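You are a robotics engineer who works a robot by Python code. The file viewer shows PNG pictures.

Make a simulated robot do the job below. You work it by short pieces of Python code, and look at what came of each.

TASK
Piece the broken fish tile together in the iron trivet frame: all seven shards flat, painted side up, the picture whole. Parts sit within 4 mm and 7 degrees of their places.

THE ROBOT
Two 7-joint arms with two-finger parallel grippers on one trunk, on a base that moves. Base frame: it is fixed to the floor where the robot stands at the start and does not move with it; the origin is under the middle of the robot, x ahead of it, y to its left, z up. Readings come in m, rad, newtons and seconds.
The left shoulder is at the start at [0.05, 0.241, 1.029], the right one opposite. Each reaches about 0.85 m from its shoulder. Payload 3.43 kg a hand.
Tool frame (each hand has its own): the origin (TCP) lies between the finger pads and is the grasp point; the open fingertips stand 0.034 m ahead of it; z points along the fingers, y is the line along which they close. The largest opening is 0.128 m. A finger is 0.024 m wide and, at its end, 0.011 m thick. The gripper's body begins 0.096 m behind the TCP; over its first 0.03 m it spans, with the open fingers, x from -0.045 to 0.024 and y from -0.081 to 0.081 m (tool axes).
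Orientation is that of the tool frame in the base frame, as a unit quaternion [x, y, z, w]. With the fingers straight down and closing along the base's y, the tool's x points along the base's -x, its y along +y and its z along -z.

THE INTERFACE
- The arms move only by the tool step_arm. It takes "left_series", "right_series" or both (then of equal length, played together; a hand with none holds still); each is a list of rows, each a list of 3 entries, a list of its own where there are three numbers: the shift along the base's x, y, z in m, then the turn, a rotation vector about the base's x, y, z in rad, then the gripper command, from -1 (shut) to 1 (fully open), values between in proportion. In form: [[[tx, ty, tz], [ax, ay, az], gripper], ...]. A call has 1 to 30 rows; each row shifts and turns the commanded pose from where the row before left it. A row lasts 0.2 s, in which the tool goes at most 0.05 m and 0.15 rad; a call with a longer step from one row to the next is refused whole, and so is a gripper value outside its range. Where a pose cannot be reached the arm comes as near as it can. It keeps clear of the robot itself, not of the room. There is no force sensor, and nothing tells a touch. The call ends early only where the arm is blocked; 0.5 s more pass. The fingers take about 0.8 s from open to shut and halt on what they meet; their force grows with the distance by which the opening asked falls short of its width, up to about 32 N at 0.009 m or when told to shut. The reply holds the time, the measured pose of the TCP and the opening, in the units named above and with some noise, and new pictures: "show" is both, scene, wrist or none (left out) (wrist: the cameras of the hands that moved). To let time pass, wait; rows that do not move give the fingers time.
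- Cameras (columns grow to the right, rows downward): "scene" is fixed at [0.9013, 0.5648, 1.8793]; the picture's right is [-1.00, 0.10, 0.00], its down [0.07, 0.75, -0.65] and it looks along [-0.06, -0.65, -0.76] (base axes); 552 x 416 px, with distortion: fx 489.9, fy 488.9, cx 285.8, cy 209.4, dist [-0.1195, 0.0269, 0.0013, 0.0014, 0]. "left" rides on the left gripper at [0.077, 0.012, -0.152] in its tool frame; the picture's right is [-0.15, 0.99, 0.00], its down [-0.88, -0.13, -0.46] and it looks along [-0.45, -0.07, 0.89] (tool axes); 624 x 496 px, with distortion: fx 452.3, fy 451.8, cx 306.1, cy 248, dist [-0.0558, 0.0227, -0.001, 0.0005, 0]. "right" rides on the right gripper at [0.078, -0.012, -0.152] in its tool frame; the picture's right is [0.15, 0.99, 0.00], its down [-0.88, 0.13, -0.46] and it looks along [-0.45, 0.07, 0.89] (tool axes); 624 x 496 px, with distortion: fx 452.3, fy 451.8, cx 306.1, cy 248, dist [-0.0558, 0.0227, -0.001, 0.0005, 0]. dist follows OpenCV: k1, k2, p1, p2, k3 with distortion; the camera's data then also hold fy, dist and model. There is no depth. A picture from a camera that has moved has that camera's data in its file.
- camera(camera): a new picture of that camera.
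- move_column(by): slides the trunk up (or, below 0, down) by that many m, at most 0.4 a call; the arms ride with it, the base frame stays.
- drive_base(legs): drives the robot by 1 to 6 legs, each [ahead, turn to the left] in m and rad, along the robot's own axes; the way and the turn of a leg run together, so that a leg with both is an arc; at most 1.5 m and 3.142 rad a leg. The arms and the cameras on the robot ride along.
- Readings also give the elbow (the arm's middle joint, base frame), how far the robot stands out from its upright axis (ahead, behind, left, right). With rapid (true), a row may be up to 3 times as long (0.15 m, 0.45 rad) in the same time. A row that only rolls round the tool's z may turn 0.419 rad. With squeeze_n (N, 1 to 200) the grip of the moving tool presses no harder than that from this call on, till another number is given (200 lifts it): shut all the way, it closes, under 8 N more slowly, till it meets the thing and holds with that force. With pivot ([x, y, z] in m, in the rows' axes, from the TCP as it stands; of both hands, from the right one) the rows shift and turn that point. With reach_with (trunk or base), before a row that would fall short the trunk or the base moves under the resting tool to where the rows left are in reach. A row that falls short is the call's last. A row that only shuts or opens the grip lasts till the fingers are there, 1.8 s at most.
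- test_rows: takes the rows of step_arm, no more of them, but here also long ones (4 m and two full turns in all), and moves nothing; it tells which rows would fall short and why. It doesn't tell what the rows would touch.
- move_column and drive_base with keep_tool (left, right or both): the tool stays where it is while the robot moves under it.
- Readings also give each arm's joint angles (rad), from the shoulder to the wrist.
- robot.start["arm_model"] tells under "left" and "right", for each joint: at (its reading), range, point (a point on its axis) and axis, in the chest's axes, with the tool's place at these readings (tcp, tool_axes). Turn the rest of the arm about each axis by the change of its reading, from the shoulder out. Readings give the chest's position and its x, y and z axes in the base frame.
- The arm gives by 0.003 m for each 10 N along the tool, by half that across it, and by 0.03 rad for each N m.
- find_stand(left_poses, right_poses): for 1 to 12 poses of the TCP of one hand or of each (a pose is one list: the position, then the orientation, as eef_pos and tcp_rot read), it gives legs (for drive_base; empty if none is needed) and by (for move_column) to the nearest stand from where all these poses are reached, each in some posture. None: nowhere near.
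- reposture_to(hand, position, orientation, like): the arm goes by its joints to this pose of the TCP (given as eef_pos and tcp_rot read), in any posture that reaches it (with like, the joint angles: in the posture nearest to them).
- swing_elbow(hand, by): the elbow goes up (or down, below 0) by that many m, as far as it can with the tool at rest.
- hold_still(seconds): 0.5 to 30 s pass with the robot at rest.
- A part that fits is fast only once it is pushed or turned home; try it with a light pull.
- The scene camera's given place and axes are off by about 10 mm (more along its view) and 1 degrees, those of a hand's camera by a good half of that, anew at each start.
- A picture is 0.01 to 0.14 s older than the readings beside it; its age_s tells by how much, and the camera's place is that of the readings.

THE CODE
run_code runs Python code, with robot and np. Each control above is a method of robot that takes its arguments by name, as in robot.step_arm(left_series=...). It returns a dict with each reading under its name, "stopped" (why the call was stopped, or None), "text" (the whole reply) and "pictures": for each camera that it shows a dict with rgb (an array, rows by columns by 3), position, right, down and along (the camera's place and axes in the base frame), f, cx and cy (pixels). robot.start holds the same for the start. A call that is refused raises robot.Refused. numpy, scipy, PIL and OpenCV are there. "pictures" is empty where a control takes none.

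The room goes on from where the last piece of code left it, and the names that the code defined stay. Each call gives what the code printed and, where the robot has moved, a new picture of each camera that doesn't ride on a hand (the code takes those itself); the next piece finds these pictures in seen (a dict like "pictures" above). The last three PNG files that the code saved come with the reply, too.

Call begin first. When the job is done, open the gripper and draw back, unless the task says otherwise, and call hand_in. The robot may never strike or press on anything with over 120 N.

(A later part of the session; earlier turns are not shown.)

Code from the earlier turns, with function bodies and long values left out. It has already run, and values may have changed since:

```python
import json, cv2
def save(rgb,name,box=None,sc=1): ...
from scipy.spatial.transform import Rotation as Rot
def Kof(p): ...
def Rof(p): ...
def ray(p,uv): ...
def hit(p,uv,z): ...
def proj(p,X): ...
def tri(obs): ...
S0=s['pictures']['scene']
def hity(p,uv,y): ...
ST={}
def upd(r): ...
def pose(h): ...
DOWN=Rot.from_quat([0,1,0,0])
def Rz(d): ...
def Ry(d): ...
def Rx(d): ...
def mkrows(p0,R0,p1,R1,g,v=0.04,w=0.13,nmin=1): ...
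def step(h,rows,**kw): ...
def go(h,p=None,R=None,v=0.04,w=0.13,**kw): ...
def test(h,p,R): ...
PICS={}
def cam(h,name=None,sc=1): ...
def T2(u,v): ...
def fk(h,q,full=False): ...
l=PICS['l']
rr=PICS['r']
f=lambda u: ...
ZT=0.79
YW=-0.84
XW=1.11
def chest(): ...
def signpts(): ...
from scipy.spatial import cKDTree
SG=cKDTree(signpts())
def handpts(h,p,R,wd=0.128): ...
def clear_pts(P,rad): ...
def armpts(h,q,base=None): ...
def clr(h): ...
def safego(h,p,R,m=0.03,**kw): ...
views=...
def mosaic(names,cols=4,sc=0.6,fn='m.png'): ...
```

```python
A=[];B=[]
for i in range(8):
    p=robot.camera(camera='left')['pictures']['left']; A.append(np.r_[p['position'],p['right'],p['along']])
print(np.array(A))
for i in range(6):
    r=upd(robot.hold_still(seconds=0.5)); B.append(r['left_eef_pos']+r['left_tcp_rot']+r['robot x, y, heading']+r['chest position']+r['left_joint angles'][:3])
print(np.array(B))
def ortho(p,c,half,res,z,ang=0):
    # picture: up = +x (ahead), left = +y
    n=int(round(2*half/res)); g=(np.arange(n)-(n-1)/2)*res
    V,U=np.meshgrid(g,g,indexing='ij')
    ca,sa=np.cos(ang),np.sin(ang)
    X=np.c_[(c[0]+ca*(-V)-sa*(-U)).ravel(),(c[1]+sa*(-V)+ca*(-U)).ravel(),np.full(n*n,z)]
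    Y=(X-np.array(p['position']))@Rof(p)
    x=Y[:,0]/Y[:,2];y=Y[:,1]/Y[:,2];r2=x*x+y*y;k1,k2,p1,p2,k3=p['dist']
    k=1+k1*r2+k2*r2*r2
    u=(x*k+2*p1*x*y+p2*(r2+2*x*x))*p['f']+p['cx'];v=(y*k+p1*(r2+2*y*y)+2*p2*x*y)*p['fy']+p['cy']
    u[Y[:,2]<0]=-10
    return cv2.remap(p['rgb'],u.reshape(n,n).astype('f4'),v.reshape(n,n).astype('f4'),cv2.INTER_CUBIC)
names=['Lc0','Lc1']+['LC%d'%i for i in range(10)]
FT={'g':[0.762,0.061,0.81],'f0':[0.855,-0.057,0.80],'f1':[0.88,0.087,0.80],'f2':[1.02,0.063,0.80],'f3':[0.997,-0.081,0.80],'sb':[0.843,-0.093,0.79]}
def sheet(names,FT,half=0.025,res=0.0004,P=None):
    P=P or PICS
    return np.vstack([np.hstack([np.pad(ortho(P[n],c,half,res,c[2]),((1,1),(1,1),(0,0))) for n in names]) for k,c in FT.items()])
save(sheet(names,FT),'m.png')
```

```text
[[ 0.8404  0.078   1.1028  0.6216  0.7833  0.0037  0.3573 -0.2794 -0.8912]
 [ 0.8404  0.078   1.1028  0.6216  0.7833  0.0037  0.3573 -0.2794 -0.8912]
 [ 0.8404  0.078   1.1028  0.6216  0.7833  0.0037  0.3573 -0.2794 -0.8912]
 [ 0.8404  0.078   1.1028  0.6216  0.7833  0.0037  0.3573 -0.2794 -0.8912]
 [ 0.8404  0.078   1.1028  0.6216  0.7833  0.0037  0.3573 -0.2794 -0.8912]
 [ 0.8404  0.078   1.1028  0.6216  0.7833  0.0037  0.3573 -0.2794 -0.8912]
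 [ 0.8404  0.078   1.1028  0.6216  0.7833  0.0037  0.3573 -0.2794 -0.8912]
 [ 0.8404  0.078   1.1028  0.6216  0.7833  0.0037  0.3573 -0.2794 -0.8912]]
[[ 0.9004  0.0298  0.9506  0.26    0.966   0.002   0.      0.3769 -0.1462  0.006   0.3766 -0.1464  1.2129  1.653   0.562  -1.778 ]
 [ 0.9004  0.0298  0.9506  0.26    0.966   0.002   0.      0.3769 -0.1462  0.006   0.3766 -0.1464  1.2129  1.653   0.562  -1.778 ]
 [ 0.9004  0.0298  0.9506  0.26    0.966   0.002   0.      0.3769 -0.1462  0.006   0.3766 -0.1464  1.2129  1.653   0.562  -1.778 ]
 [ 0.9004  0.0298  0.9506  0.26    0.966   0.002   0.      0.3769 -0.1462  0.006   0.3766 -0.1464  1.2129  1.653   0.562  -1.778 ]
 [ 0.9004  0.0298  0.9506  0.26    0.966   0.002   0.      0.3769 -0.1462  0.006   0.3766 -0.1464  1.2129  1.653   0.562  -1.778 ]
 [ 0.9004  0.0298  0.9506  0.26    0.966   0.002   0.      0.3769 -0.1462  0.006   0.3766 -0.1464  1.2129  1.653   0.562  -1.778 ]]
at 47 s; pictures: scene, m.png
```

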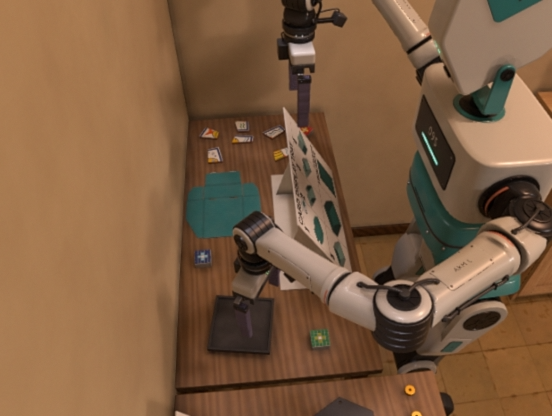

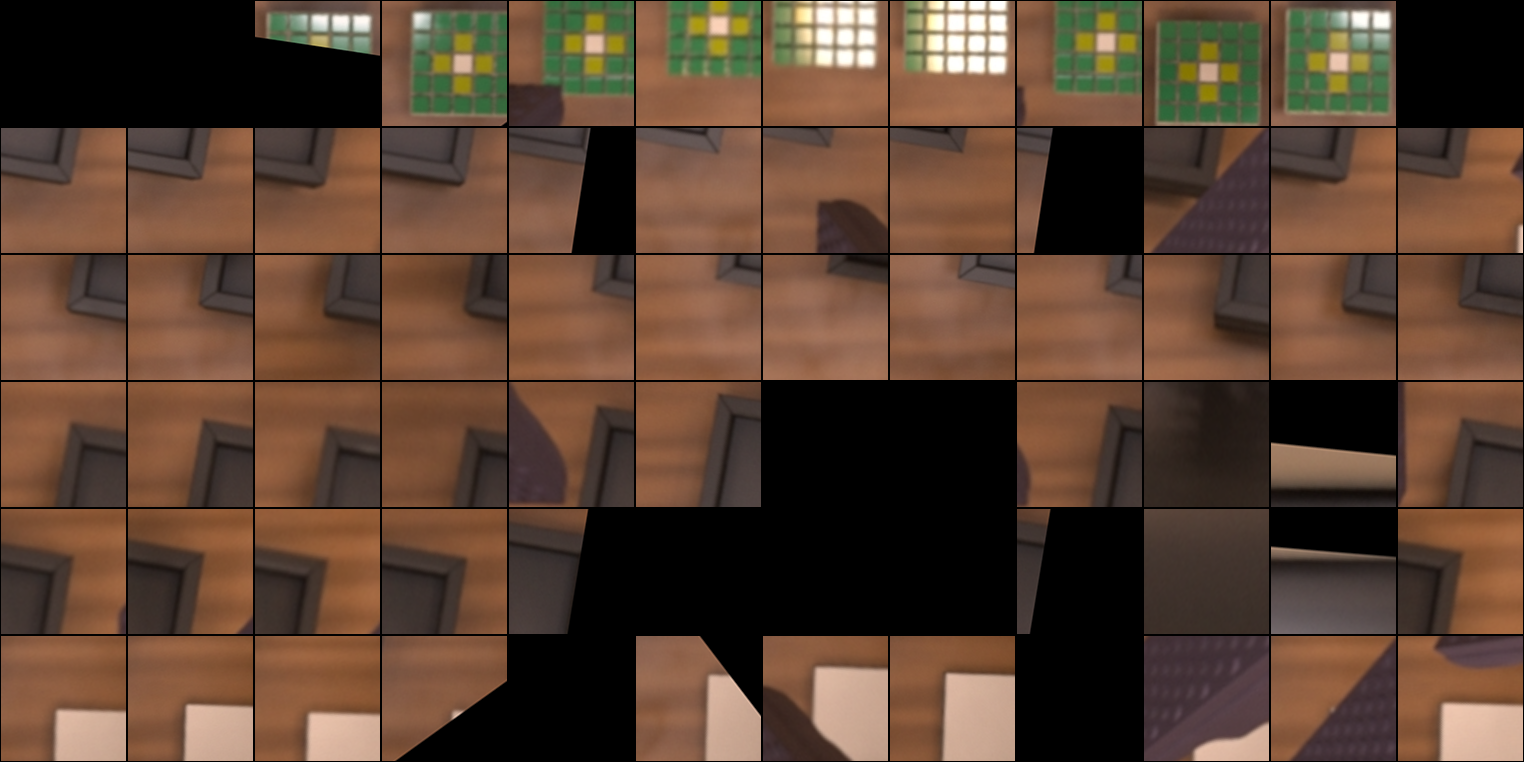

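```python
from scipy.optimize import least_squares
picks={'g':{3:(462,63),4:(594,43),5:(719,25),6:(824,15.5),7:(956,23),8:(1106,42),9:(1209,72),10:(1339,62)},
'f0':{0:(70,183),1:(201,179),2:(324,182),3:(463,184),5:(719,152),7:(963,151),10:(1346,178),11:(1461,176)},
'f1':{0:(69,310),1:(201,304),2:(326,313),3:(468,313),4:(594,290),5:(718,277),7:(960,277),8:(1107,288),10:(1343,307),11:(1460,303)},
'f2':{0:(71,423),1:(203,420),2:(327,427),3:(467,428),4:(597,407),5:(719,394),8:(1110,405),11:(1463,419)},
'f3':{0:(72,557),1:(203,554),2:(326,562),3:(465,561),11:(1461,553)},
'sb':{0:(56,710),1:(186,705),2:(308,713),3:(453,711),5:(708,675),6:(815,667),7:(945,673),11:(1442,703)}}
OBS=[]
for j,(k,c) in enumerate(FT.items()):
    for i,(u,v) in picks[k].items():
        X=[c[0]-(v-127*j-63)*0.0004,c[1]-(u-127*i-63)*0.0004,c[2]]
        OBS.append((names[i],k,proj(PICS[names[i]],X)[0]))
CAL={'left':np.zeros(6),'right':np.zeros(6),'scene':np.zeros(6)}
def corr(p,c=None,d=None):
    if c is None:c=CAL[p['hand']]
    q=dict(p); R=Rof(p); U,_,Vt=np.linalg.svd(R); R=U@Vt
    q['position']=np.array(p['position'])+R@c[:3]; R=R@Rot.from_rotvec(c[3:]).as_matrix()
    if d is not None:
        tcp=p['tcp'][0]; dR=Rot.from_rotvec(d[3:]).as_matrix()
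        q['position']=tcp+dR@(q['position']-tcp)+d[:3]; R=dR@R
    q['right'],q['down'],q['along']=R.T
    return q
def BA(OBS,FT,hands,sp=0.0005,sr=0.002,px=0.5):
    vn=sorted({o[0] for o in OBS}); fn=[k for k in FT if any(o[1]==k for o in OBS)]
    nh=len(hands)
    def un(x):
        cal=dict(CAL); cal.update({h:x[6*i:6*i+6] for i,h in enumerate(hands)})
        F={k:x[6*nh+3*i:6*nh+3*i+3] for i,k in enumerate(fn)}; D=x[6*nh+3*len(fn):].reshape(-1,6)
        return cal,F,D
    grp={n:[o for o in OBS if o[0]==n] for n in vn}
    def res(x):
        cal,F,D=un(x); out=[]
        for n,d in zip(vn,D):
            p=PICS[n]; q=corr(p,cal[p['hand']],d)
            out.append((proj(q,[F[o[1]] for o in grp[n]])-np.array([o[2] for o in grp[n]])).ravel()/px)
        out.append((D/np.array([sp]*3+[sr]*3)).ravel())
        for h in hands: out.append(cal[h]/np.array([0.006]*3+[0.012]*3))
        return np.concatenate(out)
    x0=np.concatenate([CAL[h] for h in hands]+[FT[k] for k in fn]+[np.zeros(6*len(vn))])
    so=least_squares(res,x0,loss='soft_l1',f_scale=2,x_scale=0.001)
    cal,F,D=un(so.x); C=np.linalg.inv(so.jac.T@so.jac); sd=np.sqrt(np.diag(C))
    print('px rms',np.sqrt(np.mean(so.fun[:2*len(OBS)]**2))*px,'pose rms',D.std(0))
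    for i,h in enumerate(hands): print(h,cal[h],'+-',sd[6*i:6*i+6])
    return cal,F,dict(zip(vn,D)),sd[6*nh:6*nh+3*len(fn)].reshape(-1,3)
cal,F,D,sd=BA(OBS,FT,['left']); 
for (k,v),e in zip(F.items(),sd): print(k,v,e)
CAL.update(cal)
save(sheet(names,F,P={n:corr(PICS[n]) for n in names}),'m.png')
```

```text
px rms 0.3926181658176729 pose rms [0.0004 0.0004 0.0004 0.0011 0.0013 0.0008]
left [ 0.0017  0.0017  0.0035 -0.0082  0.0013 -0.01  ] +- [0.0009 0.0014 0.0018 0.0031 0.0029 0.0035]
g [0.7667 0.0593 0.7961] [0.0005 0.0004 0.0026]
f0 [ 0.8661 -0.0616  0.7947] [0.0005 0.0006 0.0027]
f1 [0.8903 0.0849 0.7924] [0.0003 0.0004 0.0028]
f2 [1.0362 0.0607 0.7956] [0.0011 0.0008 0.0029]
f3 [ 1.0127 -0.0855  0.7943] [0.0016 0.0013 0.0034]
sb [ 0.8468 -0.095   0.7771] [0.0006 0.0008 0.0027]
at 47 s; pictures: m.png
```

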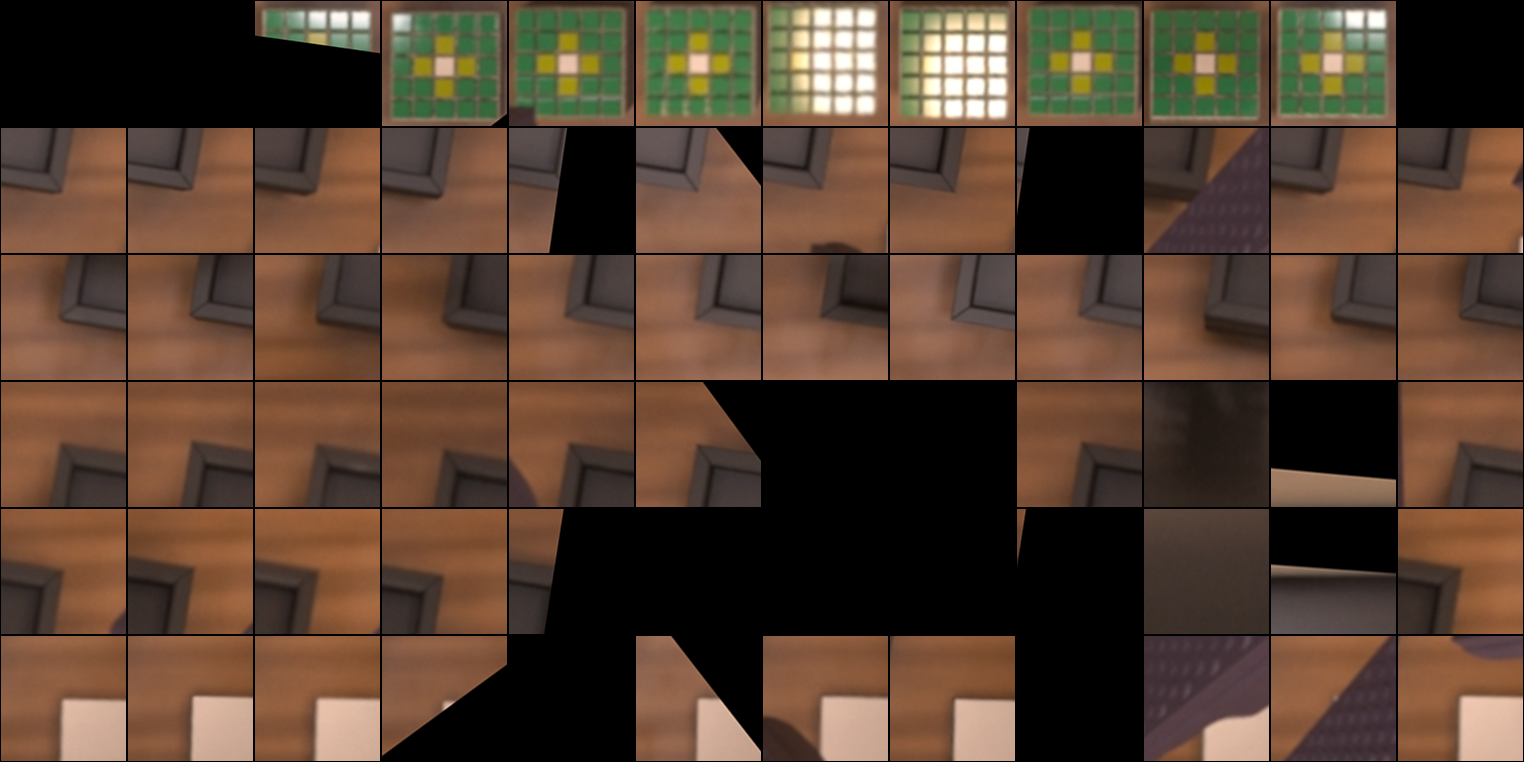

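```python
ZT=0.777; SG=cKDTree(signpts()); LM=dict(F)
safego('left',[0.86,0.05,1.02],DOWN)
for p in([0.80,-0.45,1.20],[0.83,-0.56,1.17],[0.85,-0.63,1.12]):
    safego('right',p,DOWN); print(clr('right'),ST['right_elbow'],ST['right_joint angles'])
cam('right','RC0',1.5);
```

```text
('arm', {'sign': 0.314, 'wx': 0.259, 'wy': 0.148}, 'hand', {'sign': 0.11, 'wx': 0.258, 'wy': 0.308}) [0.5611, -0.6225, 1.3645] [2.463, 0.92, -2.056, 1.669, -1.031, 1.777, -2.459]
('arm', {'sign': 0.293, 'wx': 0.231, 'wy': 0.123}, 'hand', {'sign': 0.083, 'wx': 0.228, 'wy': 0.199}) [0.5506, -0.6462, 1.3364] [2.409, 1.051, -2.142, 1.491, -1.206, 1.782, -2.768]
('arm', {'sign': 0.267, 'wx': 0.211, 'wy': 0.113}, 'hand', {'sign': 0.062, 'wx': 0.208, 'wy': 0.128}) [0.555, -0.6558, 1.31] [2.286, 1.105, -2.162, 1.323, -1.297, 1.71, -2.991]
at 52 s; pictures: scene, RC0.png
```

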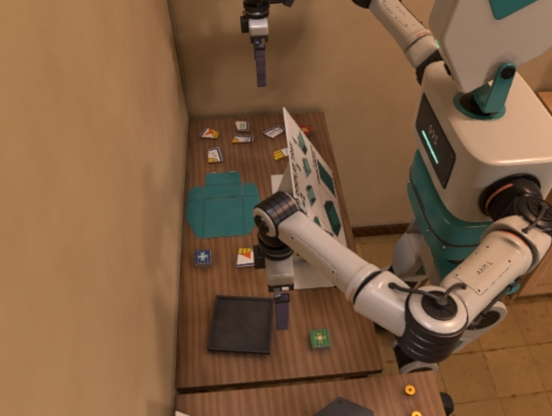

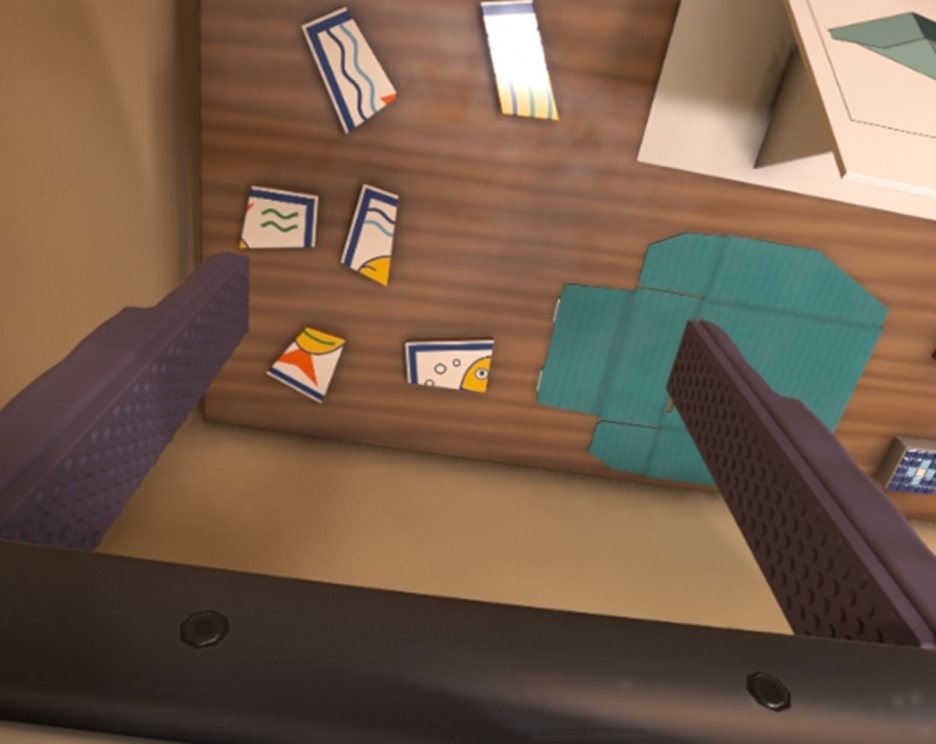

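```python
views=[([0.88,-0.65,1.02],-10,0),([0.88,-0.65,1.0],-45,0),([0.90,-0.63,1.0],-90,0),([0.88,-0.65,1.0],-135,0),([0.88,-0.66,1.0],-180,0),([0.88,-0.66,0.92],-180,0),([0.90,-0.66,0.92],-90,0),([0.90,-0.66,0.92],-45,0),([0.90,-0.66,0.92],-15,0)]
for i,(p,yw,tl) in enumerate(views):
    try: safego('right',p,Rz(yw)*Ry(tl)*DOWN)
    except Exception as e: print(i,e); break
    c=clr('right'); print(i,c,ST['right_joint angles'])
    upd(robot.hold_still(seconds=0.5)); PICS['RC%d'%(i+1)]=cam('right')
    if min(c[1].values())<0.05: break
mosaic([n for n in PICS if n.startswith('RC')])
```

```text
ERR [-0.0016  0.0026 -0.0001] 0.2698027202792173 t: 53.2
left_eef_pos: [0.8596, 0.0491, 1.019]
left_tcp_rot: [0.002, 1.0, -0.001, 0.0]
left_gripper_width: 0.1279
left_joint angles: [1.778, 0.698, -1.738, 1.665, -1.415, 1.524, -2.201]
left_elbow: [0.6696, 0.2795, 1.2679]
right_eef_pos: [0.8816, -0.6526, 1.0201]
right_tcp_rot: [0.085, 0.996, 0.0, -0
0 ('arm', {'sign': 0.198, 'wx': 0.178, 'wy': 0.118}, 'hand', {'sign': 0.098, 'wx': 0.17, 'wy': 0.1}) [1.991, 1.077, -2.11, 1.199, -1.33, 1.496, -2.904]
1 ('arm', {'sign': 0.18, 'wx': 0.18, 'wy': 0.116}, 'hand', {'sign': 0.103, 'wx': 0.141, 'wy': 0.104}) [1.957, 1.087, -2.117, 1.234, -1.342, 1.445, -2.258]
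2 ('arm', {'sign': 0.177, 'wx': 0.16, 'wy': 0.131}, 'hand', {'sign': 0.101, 'wx': 0.129, 'wy': 0.157}) [1.957, 1.002, -2.155, 1.164, -1.276, 1.426, -1.482]
3 ('arm', {'sign': 0.184, 'wx': 0.181, 'wy': 0.115}, 'hand', {'sign': 0.076, 'wx': 0.153, 'wy': 0.1}) [1.957, 1.093, -2.11, 1.222, -1.342, 1.452, -0.705]
4 ('arm', {'sign': 0.188, 'wx': 0.179, 'wy': 0.116}, 'hand', {'sign': 0.081, 'wx': 0.119, 'wy': 0.1}) [1.957, 1.08, -2.142, 1.182, -1.318, 1.436, 0.047]
5 ('arm', {'sign': 0.138, 'wx': 0.182, 'wy': 0.118}, 'hand', {'sign': 0.073, 'wx': 0.121, 'wy': 0.098}) [1.777, 1.072, -2.142, 1.168, -1.319, 1.255, 0.031]
6 ('arm', {'sign': 0.138, 'wx': 0.16, 'wy': 0.127}, 'hand', {'sign': 0.082, 'wx': 0.128, 'wy': 0.127}) [1.667, 1.012, -1.983, 1.038, -1.349, 1.314, -1.578]
7 ('arm', {'sign': 0.135, 'wx': 0.162, 'wy': 0.129}, 'hand', {'sign': 0.075, 'wx': 0.121, 'wy': 0.091}) [1.651, 1.016, -1.963, 1.049, -1.37, 1.316, -2.353]
8 ('arm', {'sign': 0.137, 'wx': 0.161, 'wy': 0.128}, 'hand', {'sign': 0.11, 'wx': 0.144, 'wy': 0.09}) [1.627, 1.016, -1.918, 1.033, -1.384, 1.332, -2.887]
at 71 s; pictures: scene, m.png
```

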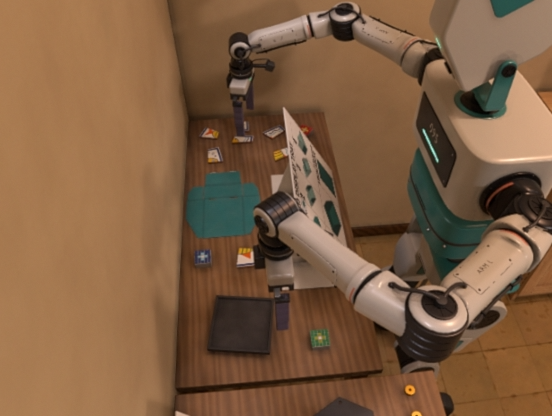

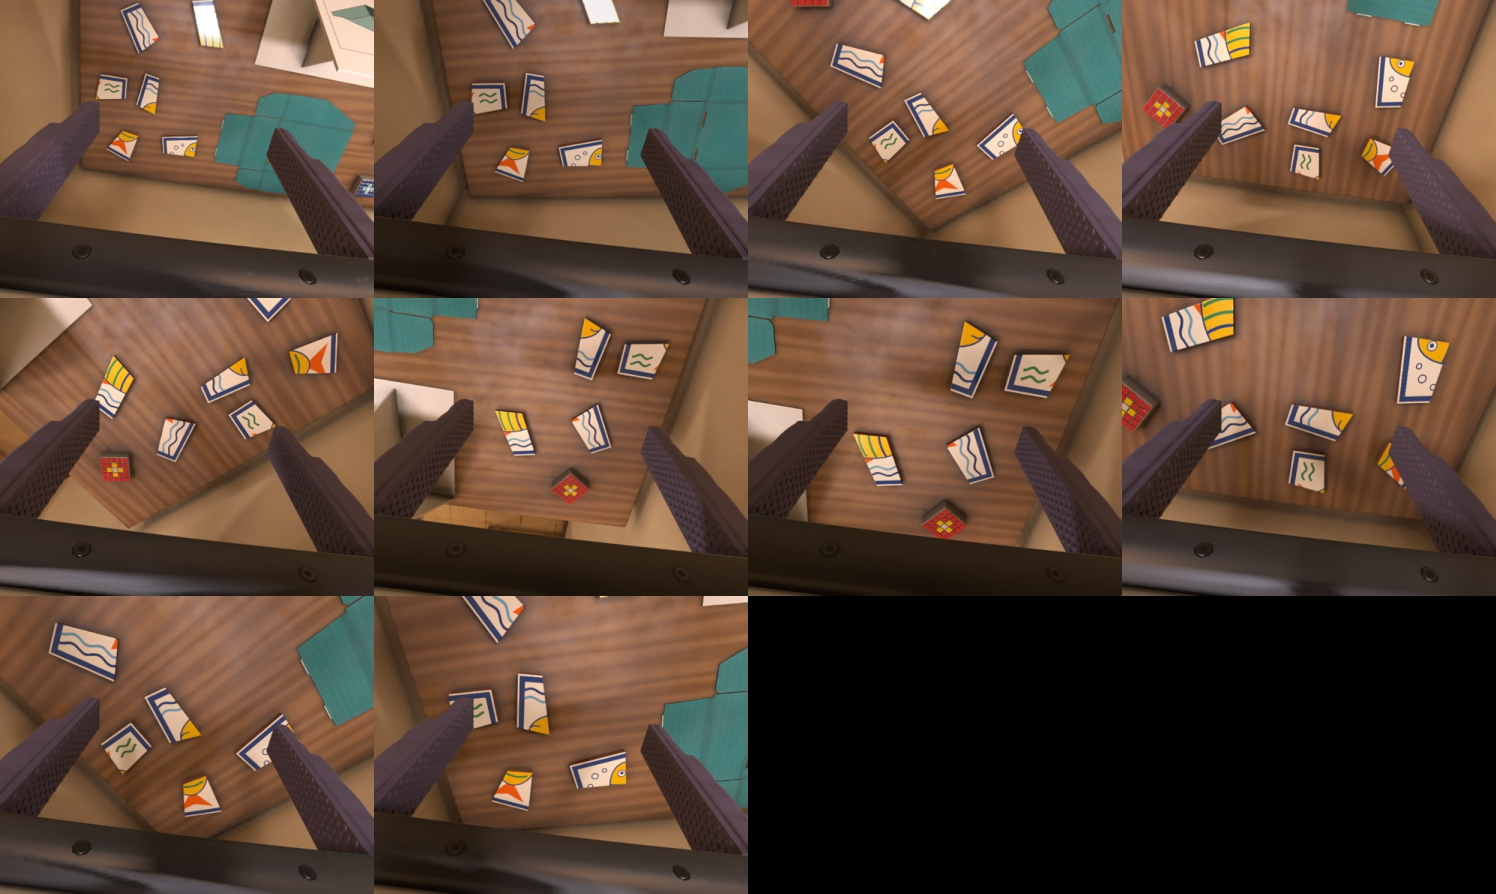

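```python
rn=['RC%d'%i for i in range(10)]
p=PICS['RC0']
FS={k:hit(p,np.array(v)/1.5,0.787)[0] for k,v in dict(B=(450,366),C=(308,362),D=(280,218),E=(372,232),F=(350,70),G=(520,62)).items()}
FS['red']=hit(PICS['RC5'],[((570-374)/0.6,(487-298)/0.6)],0.796)[0]
REF=dict(B='RC9',C='RC9',D='RC6',E='RC9',F='RC8',G='RC6',red='RC5')
def fmask(p):
    # True where the picture shows the room, not the hand (open fingers)
    m=np.full(p['rgb'].shape[:2],255,np.uint8)
    if p['hand']=='right': polys=[[(0,272),(80,203),(105,198),(143,165),(170,167),(170,225),(68,366),(0,366)],[(456,210),(478,212),(520,260),(540,264),(624,350),(624,440),(526,424),(441,258)],[(0,356),(624,428),(624,496),(0,496)]]
    else: polys=[[(0,322),(70,246),(95,238),(133,196),(158,195),(172,247),(85,394),(0,400)],[(448,154),(476,153),(518,186),(540,188),(624,248),(624,336),(544,345),(448,212)],[(0,393),(624,329),(624,496),(0,496)]]
    for q in polys: cv2.fillPoly(m,[np.array(q,np.int32)],0)
    return m
def omask(p,c,half,res,z,ang=0):
    q=dict(p);q['rgb']=fmask(p);return ortho(q,c,half,res,z,ang)>200
def feat(im):
    im=im.astype('f4'); return im[...,2]*0.6+im[...,1]*0.4
def match(FS,REF,names,srch,half=0.024,res=0.0004,thr=0.75):
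    out=[]
    for k,c in FS.items():
        T=ortho(corr(PICS[REF[k]]),c,half,res,c[2]).astype('f4')
        for n in names:
            q=corr(PICS[n]); I=ortho(q,c,half+srch,res,c[2]).astype('f4')
            M=cv2.matchTemplate(I,T,cv2.TM_CCOEFF_NORMED); _,mx,_,(u,v)=cv2.minMaxLoc(M)
            if mx<thr or min(u,v)==0 or max(u,v)==M.shape[0]-1: continue
            du=0.5*(M[v,u-1]-M[v,u+1])/(M[v,u-1]-2*M[v,u]+M[v,u+1]);dv=0.5*(M[v-1,u]-M[v+1,u])/(M[v-1,u]-2*M[v,u]+M[v+1,u])
            o=(M.shape[0]-1)/2; X=np.array([c[0]-(v+dv-o)*res,c[1]-(u+du-o)*res,c[2]])
            if omask(q,X,half,0.002,c[2]).mean()<0.95: continue
            out.append((n,k,proj(q,X)[0]))
    return out
for srch in(0.02,0.006,0.004):
    OR=match(FS,REF,rn,srch); print(len(OR))
    cal,F,D,sd=BA(OR,FS,['right'],px=0.3); CAL.update(cal); FS.update(F)
for (k,v),e in zip(F.items(),sd): print(k,v,e)
save(sheet(rn,FS,0.045,0.0006,P={n:corr(PICS[n],d=D.get(n)) for n in rn}),'m.png')
DR=D
```

```text
42
px rms 0.05807239515382029 pose rms [0.0002 0.0002 0.0002 0.0006 0.0006 0.0007]
right [ 0.0014 -0.0014 -0.0003 -0.0048 -0.016   0.0016] +- [0.001  0.0028 0.0053 0.0024 0.0043 0.0089]
42
px rms 0.05847350829193029 pose rms [0.0002 0.0002 0.0002 0.0006 0.0006 0.0007]
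right [ 0.0017 -0.0015 -0.0004 -0.0055 -0.0166  0.0004] +- [0.001  0.0028 0.0053 0.0024 0.0043 0.0089]
42
px rms 0.057558495857340214 pose rms [0.0002 0.0002 0.0002 0.0006 0.0006 0.0007]
right [ 0.0017 -0.0014 -0.0003 -0.0052 -0.0164  0.0003] +- [0.001  0.0028 0.0053 0.0024 0.0043 0.0089]
B [ 1.0123 -0.6186  0.79  ] [0.0009 0.0013 0.0063]
C [ 1.0256 -0.7306  0.7905] [0.0011 0.0014 0.0062]
D [ 0.9116 -0.7487  0.7904] [0.001  0.0006 0.0062]
E [ 0.913  -0.6885  0.7904] [0.0005 0.0004 0.0062]
F [ 0.8031 -0.7092  0.7908] [0.0007 0.0009 0.0062]
G [ 0.7863 -0.5972  0.7909] [0.0008 0.001  0.0062]
red [ 0.7115 -0.6981  0.8028] [0.0019 0.0018 0.0067]
at 71 s; pictures: m.png
```

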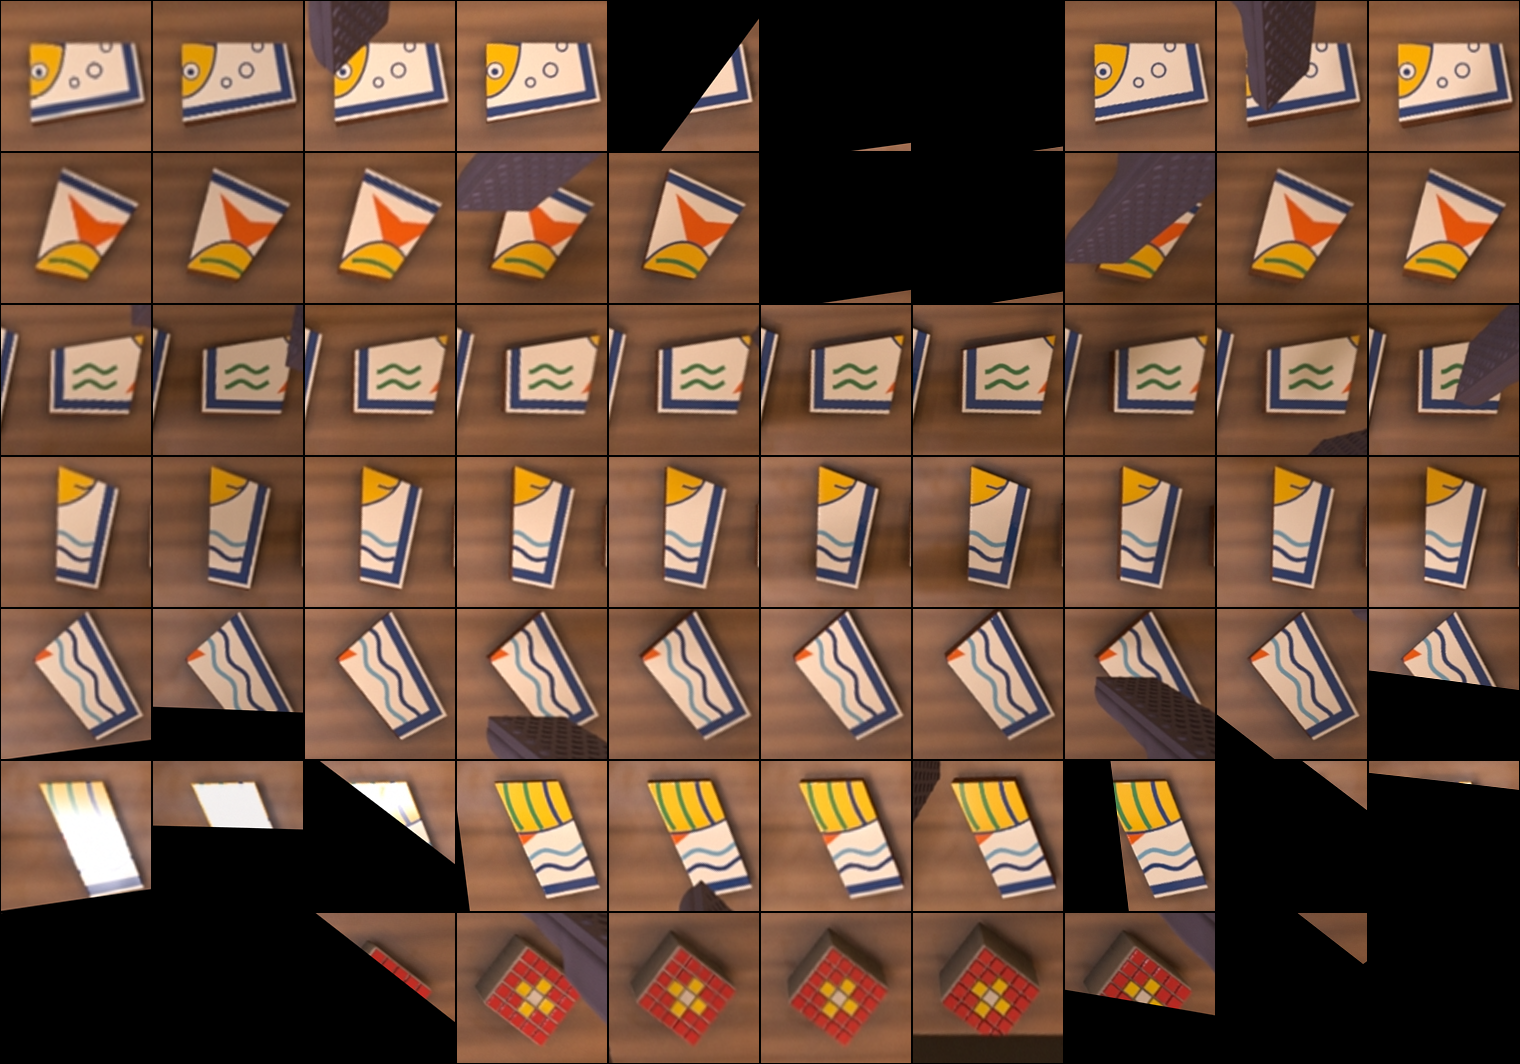

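```python
def views_do(h,views,pre):
    out=[]
    for i,(p,R) in enumerate(views):
        try: safego(h,p,R)
        except Exception as e: print(i,str(e)[:300]); continue
        c=clr(h); print(i,c[1],c[3],ST[h+'_joint angles'])
        upd(robot.hold_still(seconds=0.5)); n=pre+str(i); PICS[n]=cam(h); out.append(n)
        if min(c[1].values())<0.04: break
    return out
rn2=views_do('right',[([0.93,-0.66,0.93],Rz(-20)*Ry(-20)*DOWN),([0.90,-0.68,0.96],Rz(-60)*Ry(-15)*DOWN),([0.84,-0.66,0.95],Rz(-40)*Ry(20)*DOWN),([0.87,-0.69,0.95],Rz(-90)*Ry(-20)*DOWN),([0.86,-0.66,0.95],Rz(-135)*Ry(15)*DOWN),([0.85,-0.65,0.95],Rz(-180)*Ry(20)*DOWN),([0.86,-0.64,1.05],Rz(-90)*DOWN)],'RT')
ln2=views_do('left',[([0.90,0.0,1.02],Rz(90)*DOWN),([0.92,-0.02,1.0],Rz(180)*DOWN),([0.93,-0.05,0.98],Rz(240)*DOWN),([0.94,-0.10,0.93],Rz(270)*DOWN),([0.94,-0.14,0.89],Rz(270)*DOWN),([0.94,-0.14,0.92],Rz(270)*Ry(-20)*DOWN),([0.94,-0.12,0.92],Rz(290)*DOWN),([0.94,0.02,0.92],Rz(270)*DOWN)],'LT')
mosaic(rn2+ln2)
```

```text
0 {'sign': 0.112, 'wx': 0.209, 'wy': 0.102} {'sign': 0.083, 'wx': 0.133, 'wy': 0.1} [1.663, 1.187, -1.932, 1.377, -1.681, 1.012, -2.527]
1 {'sign': 0.133, 'wx': 0.193, 'wy': 0.108} {'sign': 0.052, 'wx': 0.132, 'wy': 0.104} [1.749, 1.145, -1.948, 1.346, -1.705, 1.3, -1.855]
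2 {'sign': 0.167, 'wx': 0.16, 'wy': 0.077} {'sign': 0.128, 'wx': 0.146, 'wy': 0.058} [1.595, 0.995, -1.855, 0.815, -1.208, 1.693, -2.635]
3 {'sign': 0.112, 'wx': 0.191, 'wy': 0.112} {'sign': 0.044, 'wx': 0.159, 'wy': 0.126} [1.709, 1.119, -1.957, 1.374, -1.805, 1.422, -1.267]
4 {'sign': 0.176, 'wx': 0.245, 'wy': 0.085} {'sign': 0.088, 'wx': 0.183, 'wy': 0.065} [1.602, 1.342, -1.775, 1.342, -1.325, 1.22, -0.826]
5 {'sign': 0.133, 'wx': 0.292, 'wy': 0.075} {'sign': 0.056, 'wx': 0.21, 'wy': 0.108} [1.583, 1.484, -1.759, 1.693, -1.681, 1.059, 0.255]
ERR [-0.0013  0.0002  0.0029] 0.22921742682828763 t: 88.6
left_eef_pos: [0.8598, 0.049, 1.0193]
left_tcp_rot: [0.002, 1.0, -0.001, 0.0]
left_gripper_width: 0.1279
left_joint angles: [1.773, 0.698, -1.731, 1.665, -1.417, 1.527, -2.201]
left_elbow: [0.6687, 0.2793, 1.2672]
right_eef_pos: [0.8613, -0.6402, 1.0471]
right_tcp_rot: [0.706, 0.708, -0.001,
6 {'sign': 0.207, 'wx': 0.199, 'wy': 0.104} {'sign': 0.114, 'wx': 0.167, 'wy': 0.148} [1.801, 1.175, -1.682, 1.321, -1.508, 1.693, -1.421]
0 {'sign': 0.19, 'wx': 0.158, 'wy': 0.788} {'sign': 0.077, 'wx': 0.128, 'wy': 0.73} [1.801, 0.478, -1.799, 1.421, -1.347, 1.491, -0.661]
1 {'sign': 0.176, 'wx': 0.139, 'wy': 0.769} {'sign': 0.084, 'wx': 0.079, 'wy': 0.738} [1.799, 0.375, -1.894, 1.307, -1.302, 1.401, 0.871]
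2 {'sign': 0.158, 'wx': 0.129, 'wy': 0.74} {'sign': 0.056, 'wx': 0.098, 'wy': 0.711} [1.798, 0.257, -1.979, 1.201, -1.23, 1.339, 1.901]
3 {'sign': 0.111, 'wx': 0.121, 'wy': 0.688} {'sign': 0.055, 'wx': 0.09, 'wy': 0.686} [1.696, 0.075, -2.032, 1.016, -1.22, 1.265, 2.428]
4 {'sign': 0.074, 'wx': 0.117, 'wy': 0.652} {'sign': 0.048, 'wx': 0.087, 'wy': 0.649} [1.587, -0.066, -2.035, 0.822, -1.227, 1.246, 2.386]
5 {'sign': 0.107, 'wx': 0.119, 'wy': 0.732} {'sign': 0.053, 'wx': 0.088, 'wy': 0.677} [1.585, 0.216, -1.883, 1.084, -1.138, 1.054, 2.306]
6 {'sign': 0.102, 'wx': 0.12, 'wy': 0.667} {'sign': 0.052, 'wx': 0.08, 'wy': 0.648} [1.7, -0.003, -2.089, 0.946, -1.147, 1.244, 2.752]
7 {'sign': 0.15, 'wx': 0.12, 'wy': 0.809} {'sign': 0.083, 'wx': 0.09, 'wy': 0.807} [1.745, 0.372, -2.105, 1.216, -1.232, 1.197, 2.299]
at 107 s; pictures: scene, m.png
```

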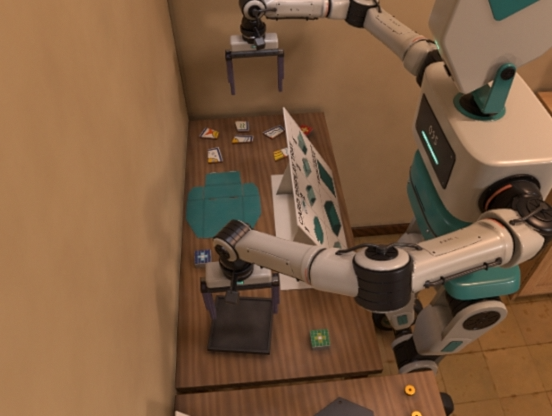

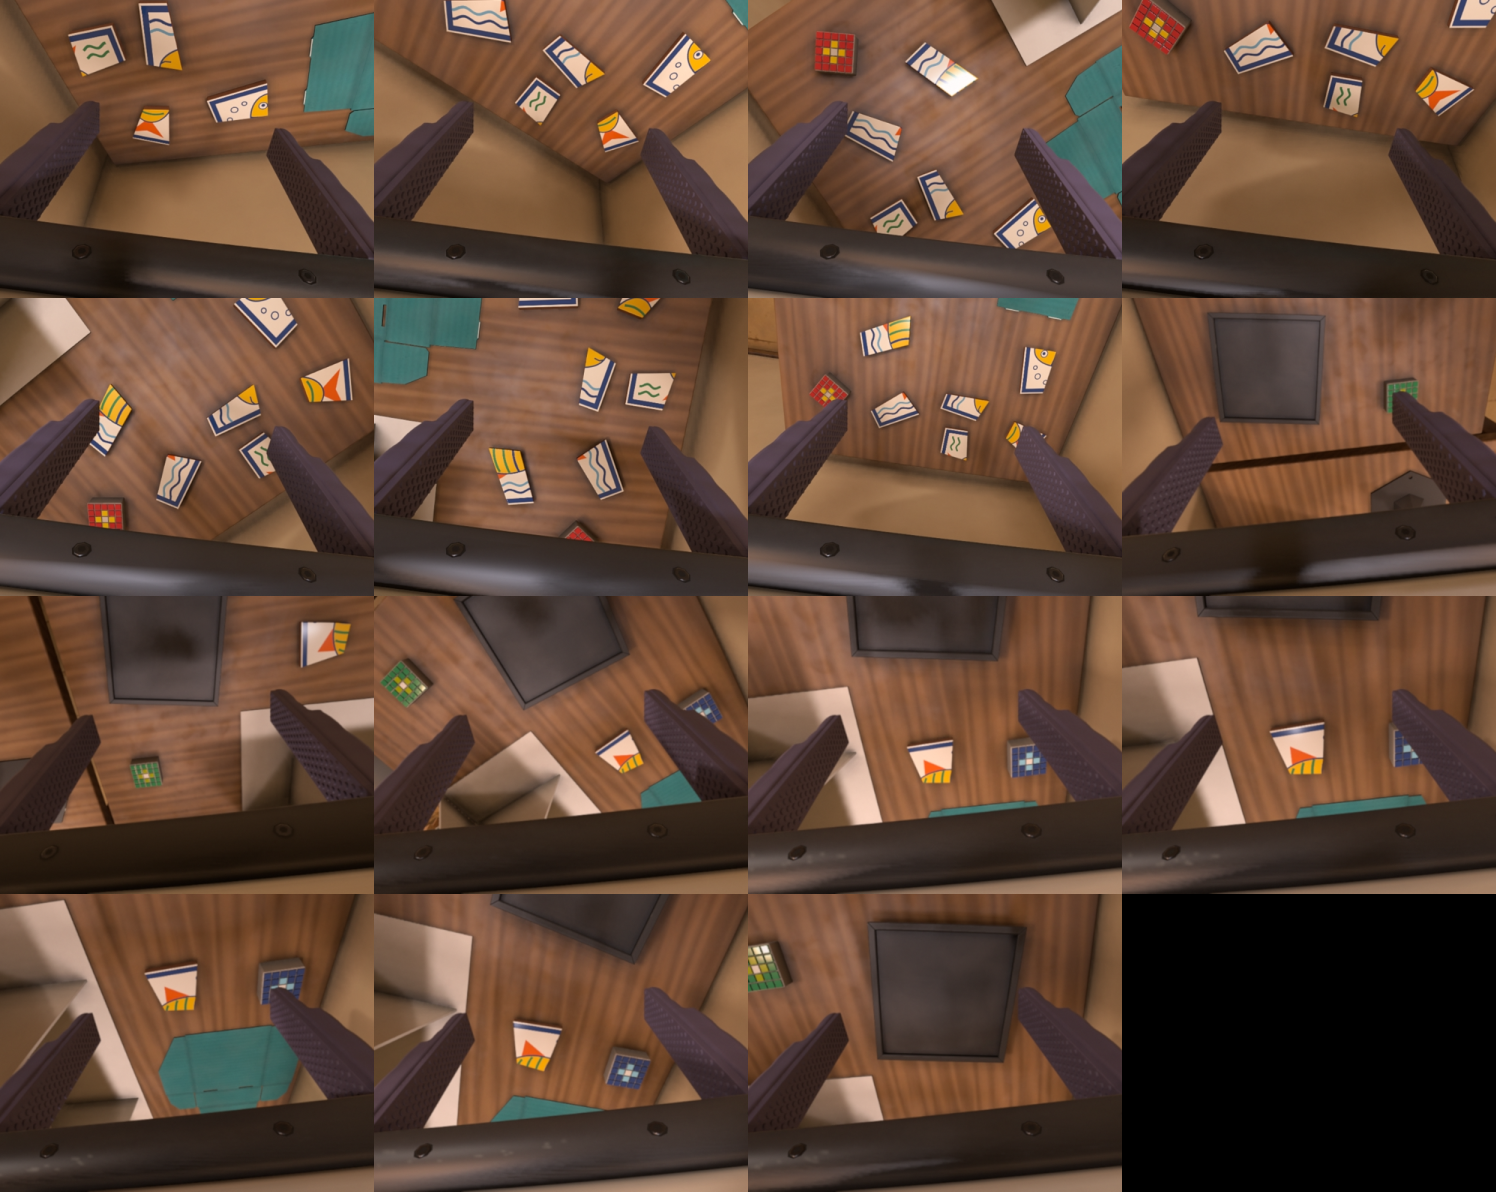

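```python
rall=rn+rn2+['r']; lall=names+ln2+['l']
FS['A']=hit(corr(PICS['LT4']),[((1298-1122)/0.6,(748-596)/0.6)],0.785)[0]
FS['blue']=hit(corr(PICS['LT6']),[((628-374)/0.6,(1072-894)/0.6)],0.796)[0]
FS['g']=LM['g'].copy()
REF.update(A='LT4',blue='LT6',g='LC7')
for k in('f0','f1','f2','f3','sb'): FS[k]=LM[k].copy()
for it in range(2):
    OR=match({k:FS[k] for k in 'BCDEFG'}|{'red':FS['red']},REF,rall,0.006)
    OL=match({k:FS[k] for k in('A','blue','g')},REF,lall+['r','RC0'],0.008,half=0.02)
    O=OR+OL+[o for o in OBS if o[1]!='g' or o[0] in('LC4','LC5')]
    cal,F,D,sd=BA(O,FS,['left','right'],px=0.3,sp=0.0004,sr=0.0012); CAL.update(cal); FS.update(F)
for (k,v),e in zip(F.items(),sd): print(k,v,e,sum(o[1]==k for o in O))
DR=D
def cp(n): return corr(PICS[n],d=DR.get(n))
best=dict(A='LT4',B='RT1',C='RT3',D='RC6',E='RT3',F='RC8',G='RC6')
ims=[ortho(cp(best[k]),FS[k],0.048,0.00025,FS[k][2]) for k in 'ABCDEFG']; ims.append(ims[0]*0)
save(np.vstack([np.hstack(ims[:4]),np.hstack(ims[4:])]),'m.png')
```

```text
px rms 0.23686627313218903 pose rms [0.0004 0.0004 0.0003 0.0005 0.0005 0.0005]
left [ 0.0019  0.003   0.0026 -0.0076  0.0001 -0.0087] +- [0.0005 0.0008 0.0009 0.0016 0.0013 0.0016]
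right [ 0.0011 -0.0011 -0.003  -0.0061 -0.0123 -0.0081] +- [0.0005 0.0006 0.0007 0.0013 0.0013 0.0015]
px rms 0.24325908861146206 pose rms [0.0004 0.0004 0.0004 0.0005 0.0005 0.0005]
left [ 0.0019  0.003   0.0027 -0.0074  0.0002 -0.0088] +- [0.0005 0.0008 0.0009 0.0017 0.0013 0.0016]
right [ 0.0011 -0.001  -0.003  -0.0059 -0.0124 -0.0082] +- [0.0005 0.0006 0.0007 0.0013 0.0013 0.0015]
B [ 1.0149 -0.617   0.7907] [0.0005 0.0003 0.001 ] 9
C [ 1.0289 -0.7294  0.7916] [0.0005 0.0004 0.001 ] 10
D [ 0.9126 -0.7486  0.7914] [0.0002 0.0003 0.0009] 14
E [ 0.9151 -0.688   0.7913] [0.0002 0.0002 0.0009] 18
F [ 0.803  -0.7085  0.7916] [0.0003 0.0003 0.001 ] 11
G [ 0.7855 -0.5974  0.7917] [0.0004 0.0003 0.0011] 6
red [ 0.711  -0.6989  0.804 ] [0.0007 0.0004 0.0012] 4
A [ 0.9263 -0.2     0.7874] [0.0003 0.0004 0.0011] 8
blue [ 1.0461 -0.2077  0.799 ] [0.0007 0.0005 0.0013] 3
g [0.7675 0.0589 0.799 ] [0.0003 0.0002 0.0013] 9
f0 [ 0.866  -0.061   0.7979] [0.0002 0.0003 0.0015] 8
f1 [0.8902 0.0845 0.7959] [0.0002 0.0003 0.0016] 10
f2 [1.0353 0.0604 0.7989] [0.0006 0.0004 0.0016] 8
f3 [ 1.0116 -0.0849  0.7976] [0.001  0.0007 0.002 ] 5
sb [ 0.8468 -0.0943  0.7802] [0.0002 0.0004 0.0015] 8
at 107 s; pictures: m.png
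```

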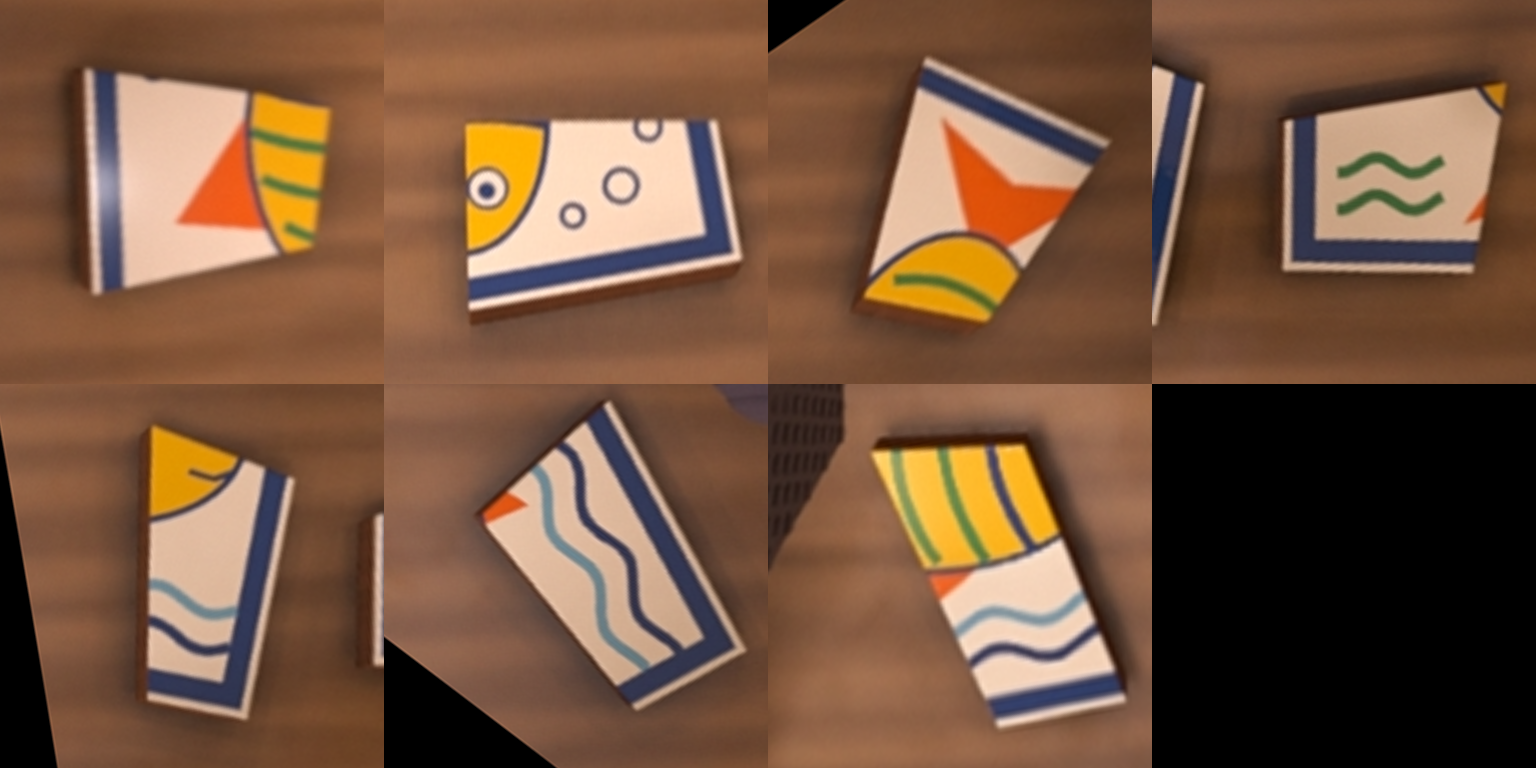

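```python
cor=dict(A=[(85,68),(331,107),(312,247),(95,294)],B=[(466,124),(717,120),(742,260),(470,311)],C=[(926,57),(1110,142),(988,322),(863,298)],D=[(1285,120),(1506,83),(1473,272),(1283,270)],E=[(152,426),(295,479),(247,719),(147,699)],F=[(609,401),(746,651),(637,710),(481,517)],G=[(872,452),(1025,445),(1125,701),(999,727)])
POLY={}
for i,k in enumerate('ABCDEFG'):
    c=np.array(cor[k],float)-[384*(i%4),384*(i//4)]-191.5
    POLY[k]=np.c_[FS[k][0]-c[:,1]*0.00025,FS[k][1]-c[:,0]*0.00025]
    print(k,np.linalg.norm(np.roll(POLY[k],-1,0)-POLY[k],axis=1)*1000)
fc=np.mean([FS[k] for k in('f0','f1','f2','f3')],0); d=(FS['f3']-FS['f0']+FS['f2']-FS['f1']); fa=np.arctan2(d[1],d[0]); print(fc,np.degrees(fa))
ims=[ortho(cp(n),fc,0.085,0.00025,0.7975,fa) for n in('LT7','Lc1','LT0','LC0')]
im=np.vstack([np.hstack(ims[:2]),np.hstack(ims[2:])]); save(np.clip(im*1.8,0,255).astype('u1'),'m.png')
```

```text
A [62.2681 35.3209 55.5079 56.5553]
B [62.758  35.5537 69.185  46.7607]
C [50.6711 54.3622 31.8208 62.2746]
D [56.019  47.9648 47.5026 37.5033]
E [38.1264 61.1882 25.4951 68.2614]
F [71.2693 30.9859 62.0408 43.1856]
G [38.29   68.7095 32.1636 75.7273]
[ 0.9508 -0.0002  0.7976] -9.377065317448443
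at 107 s; pictures: m.png
```

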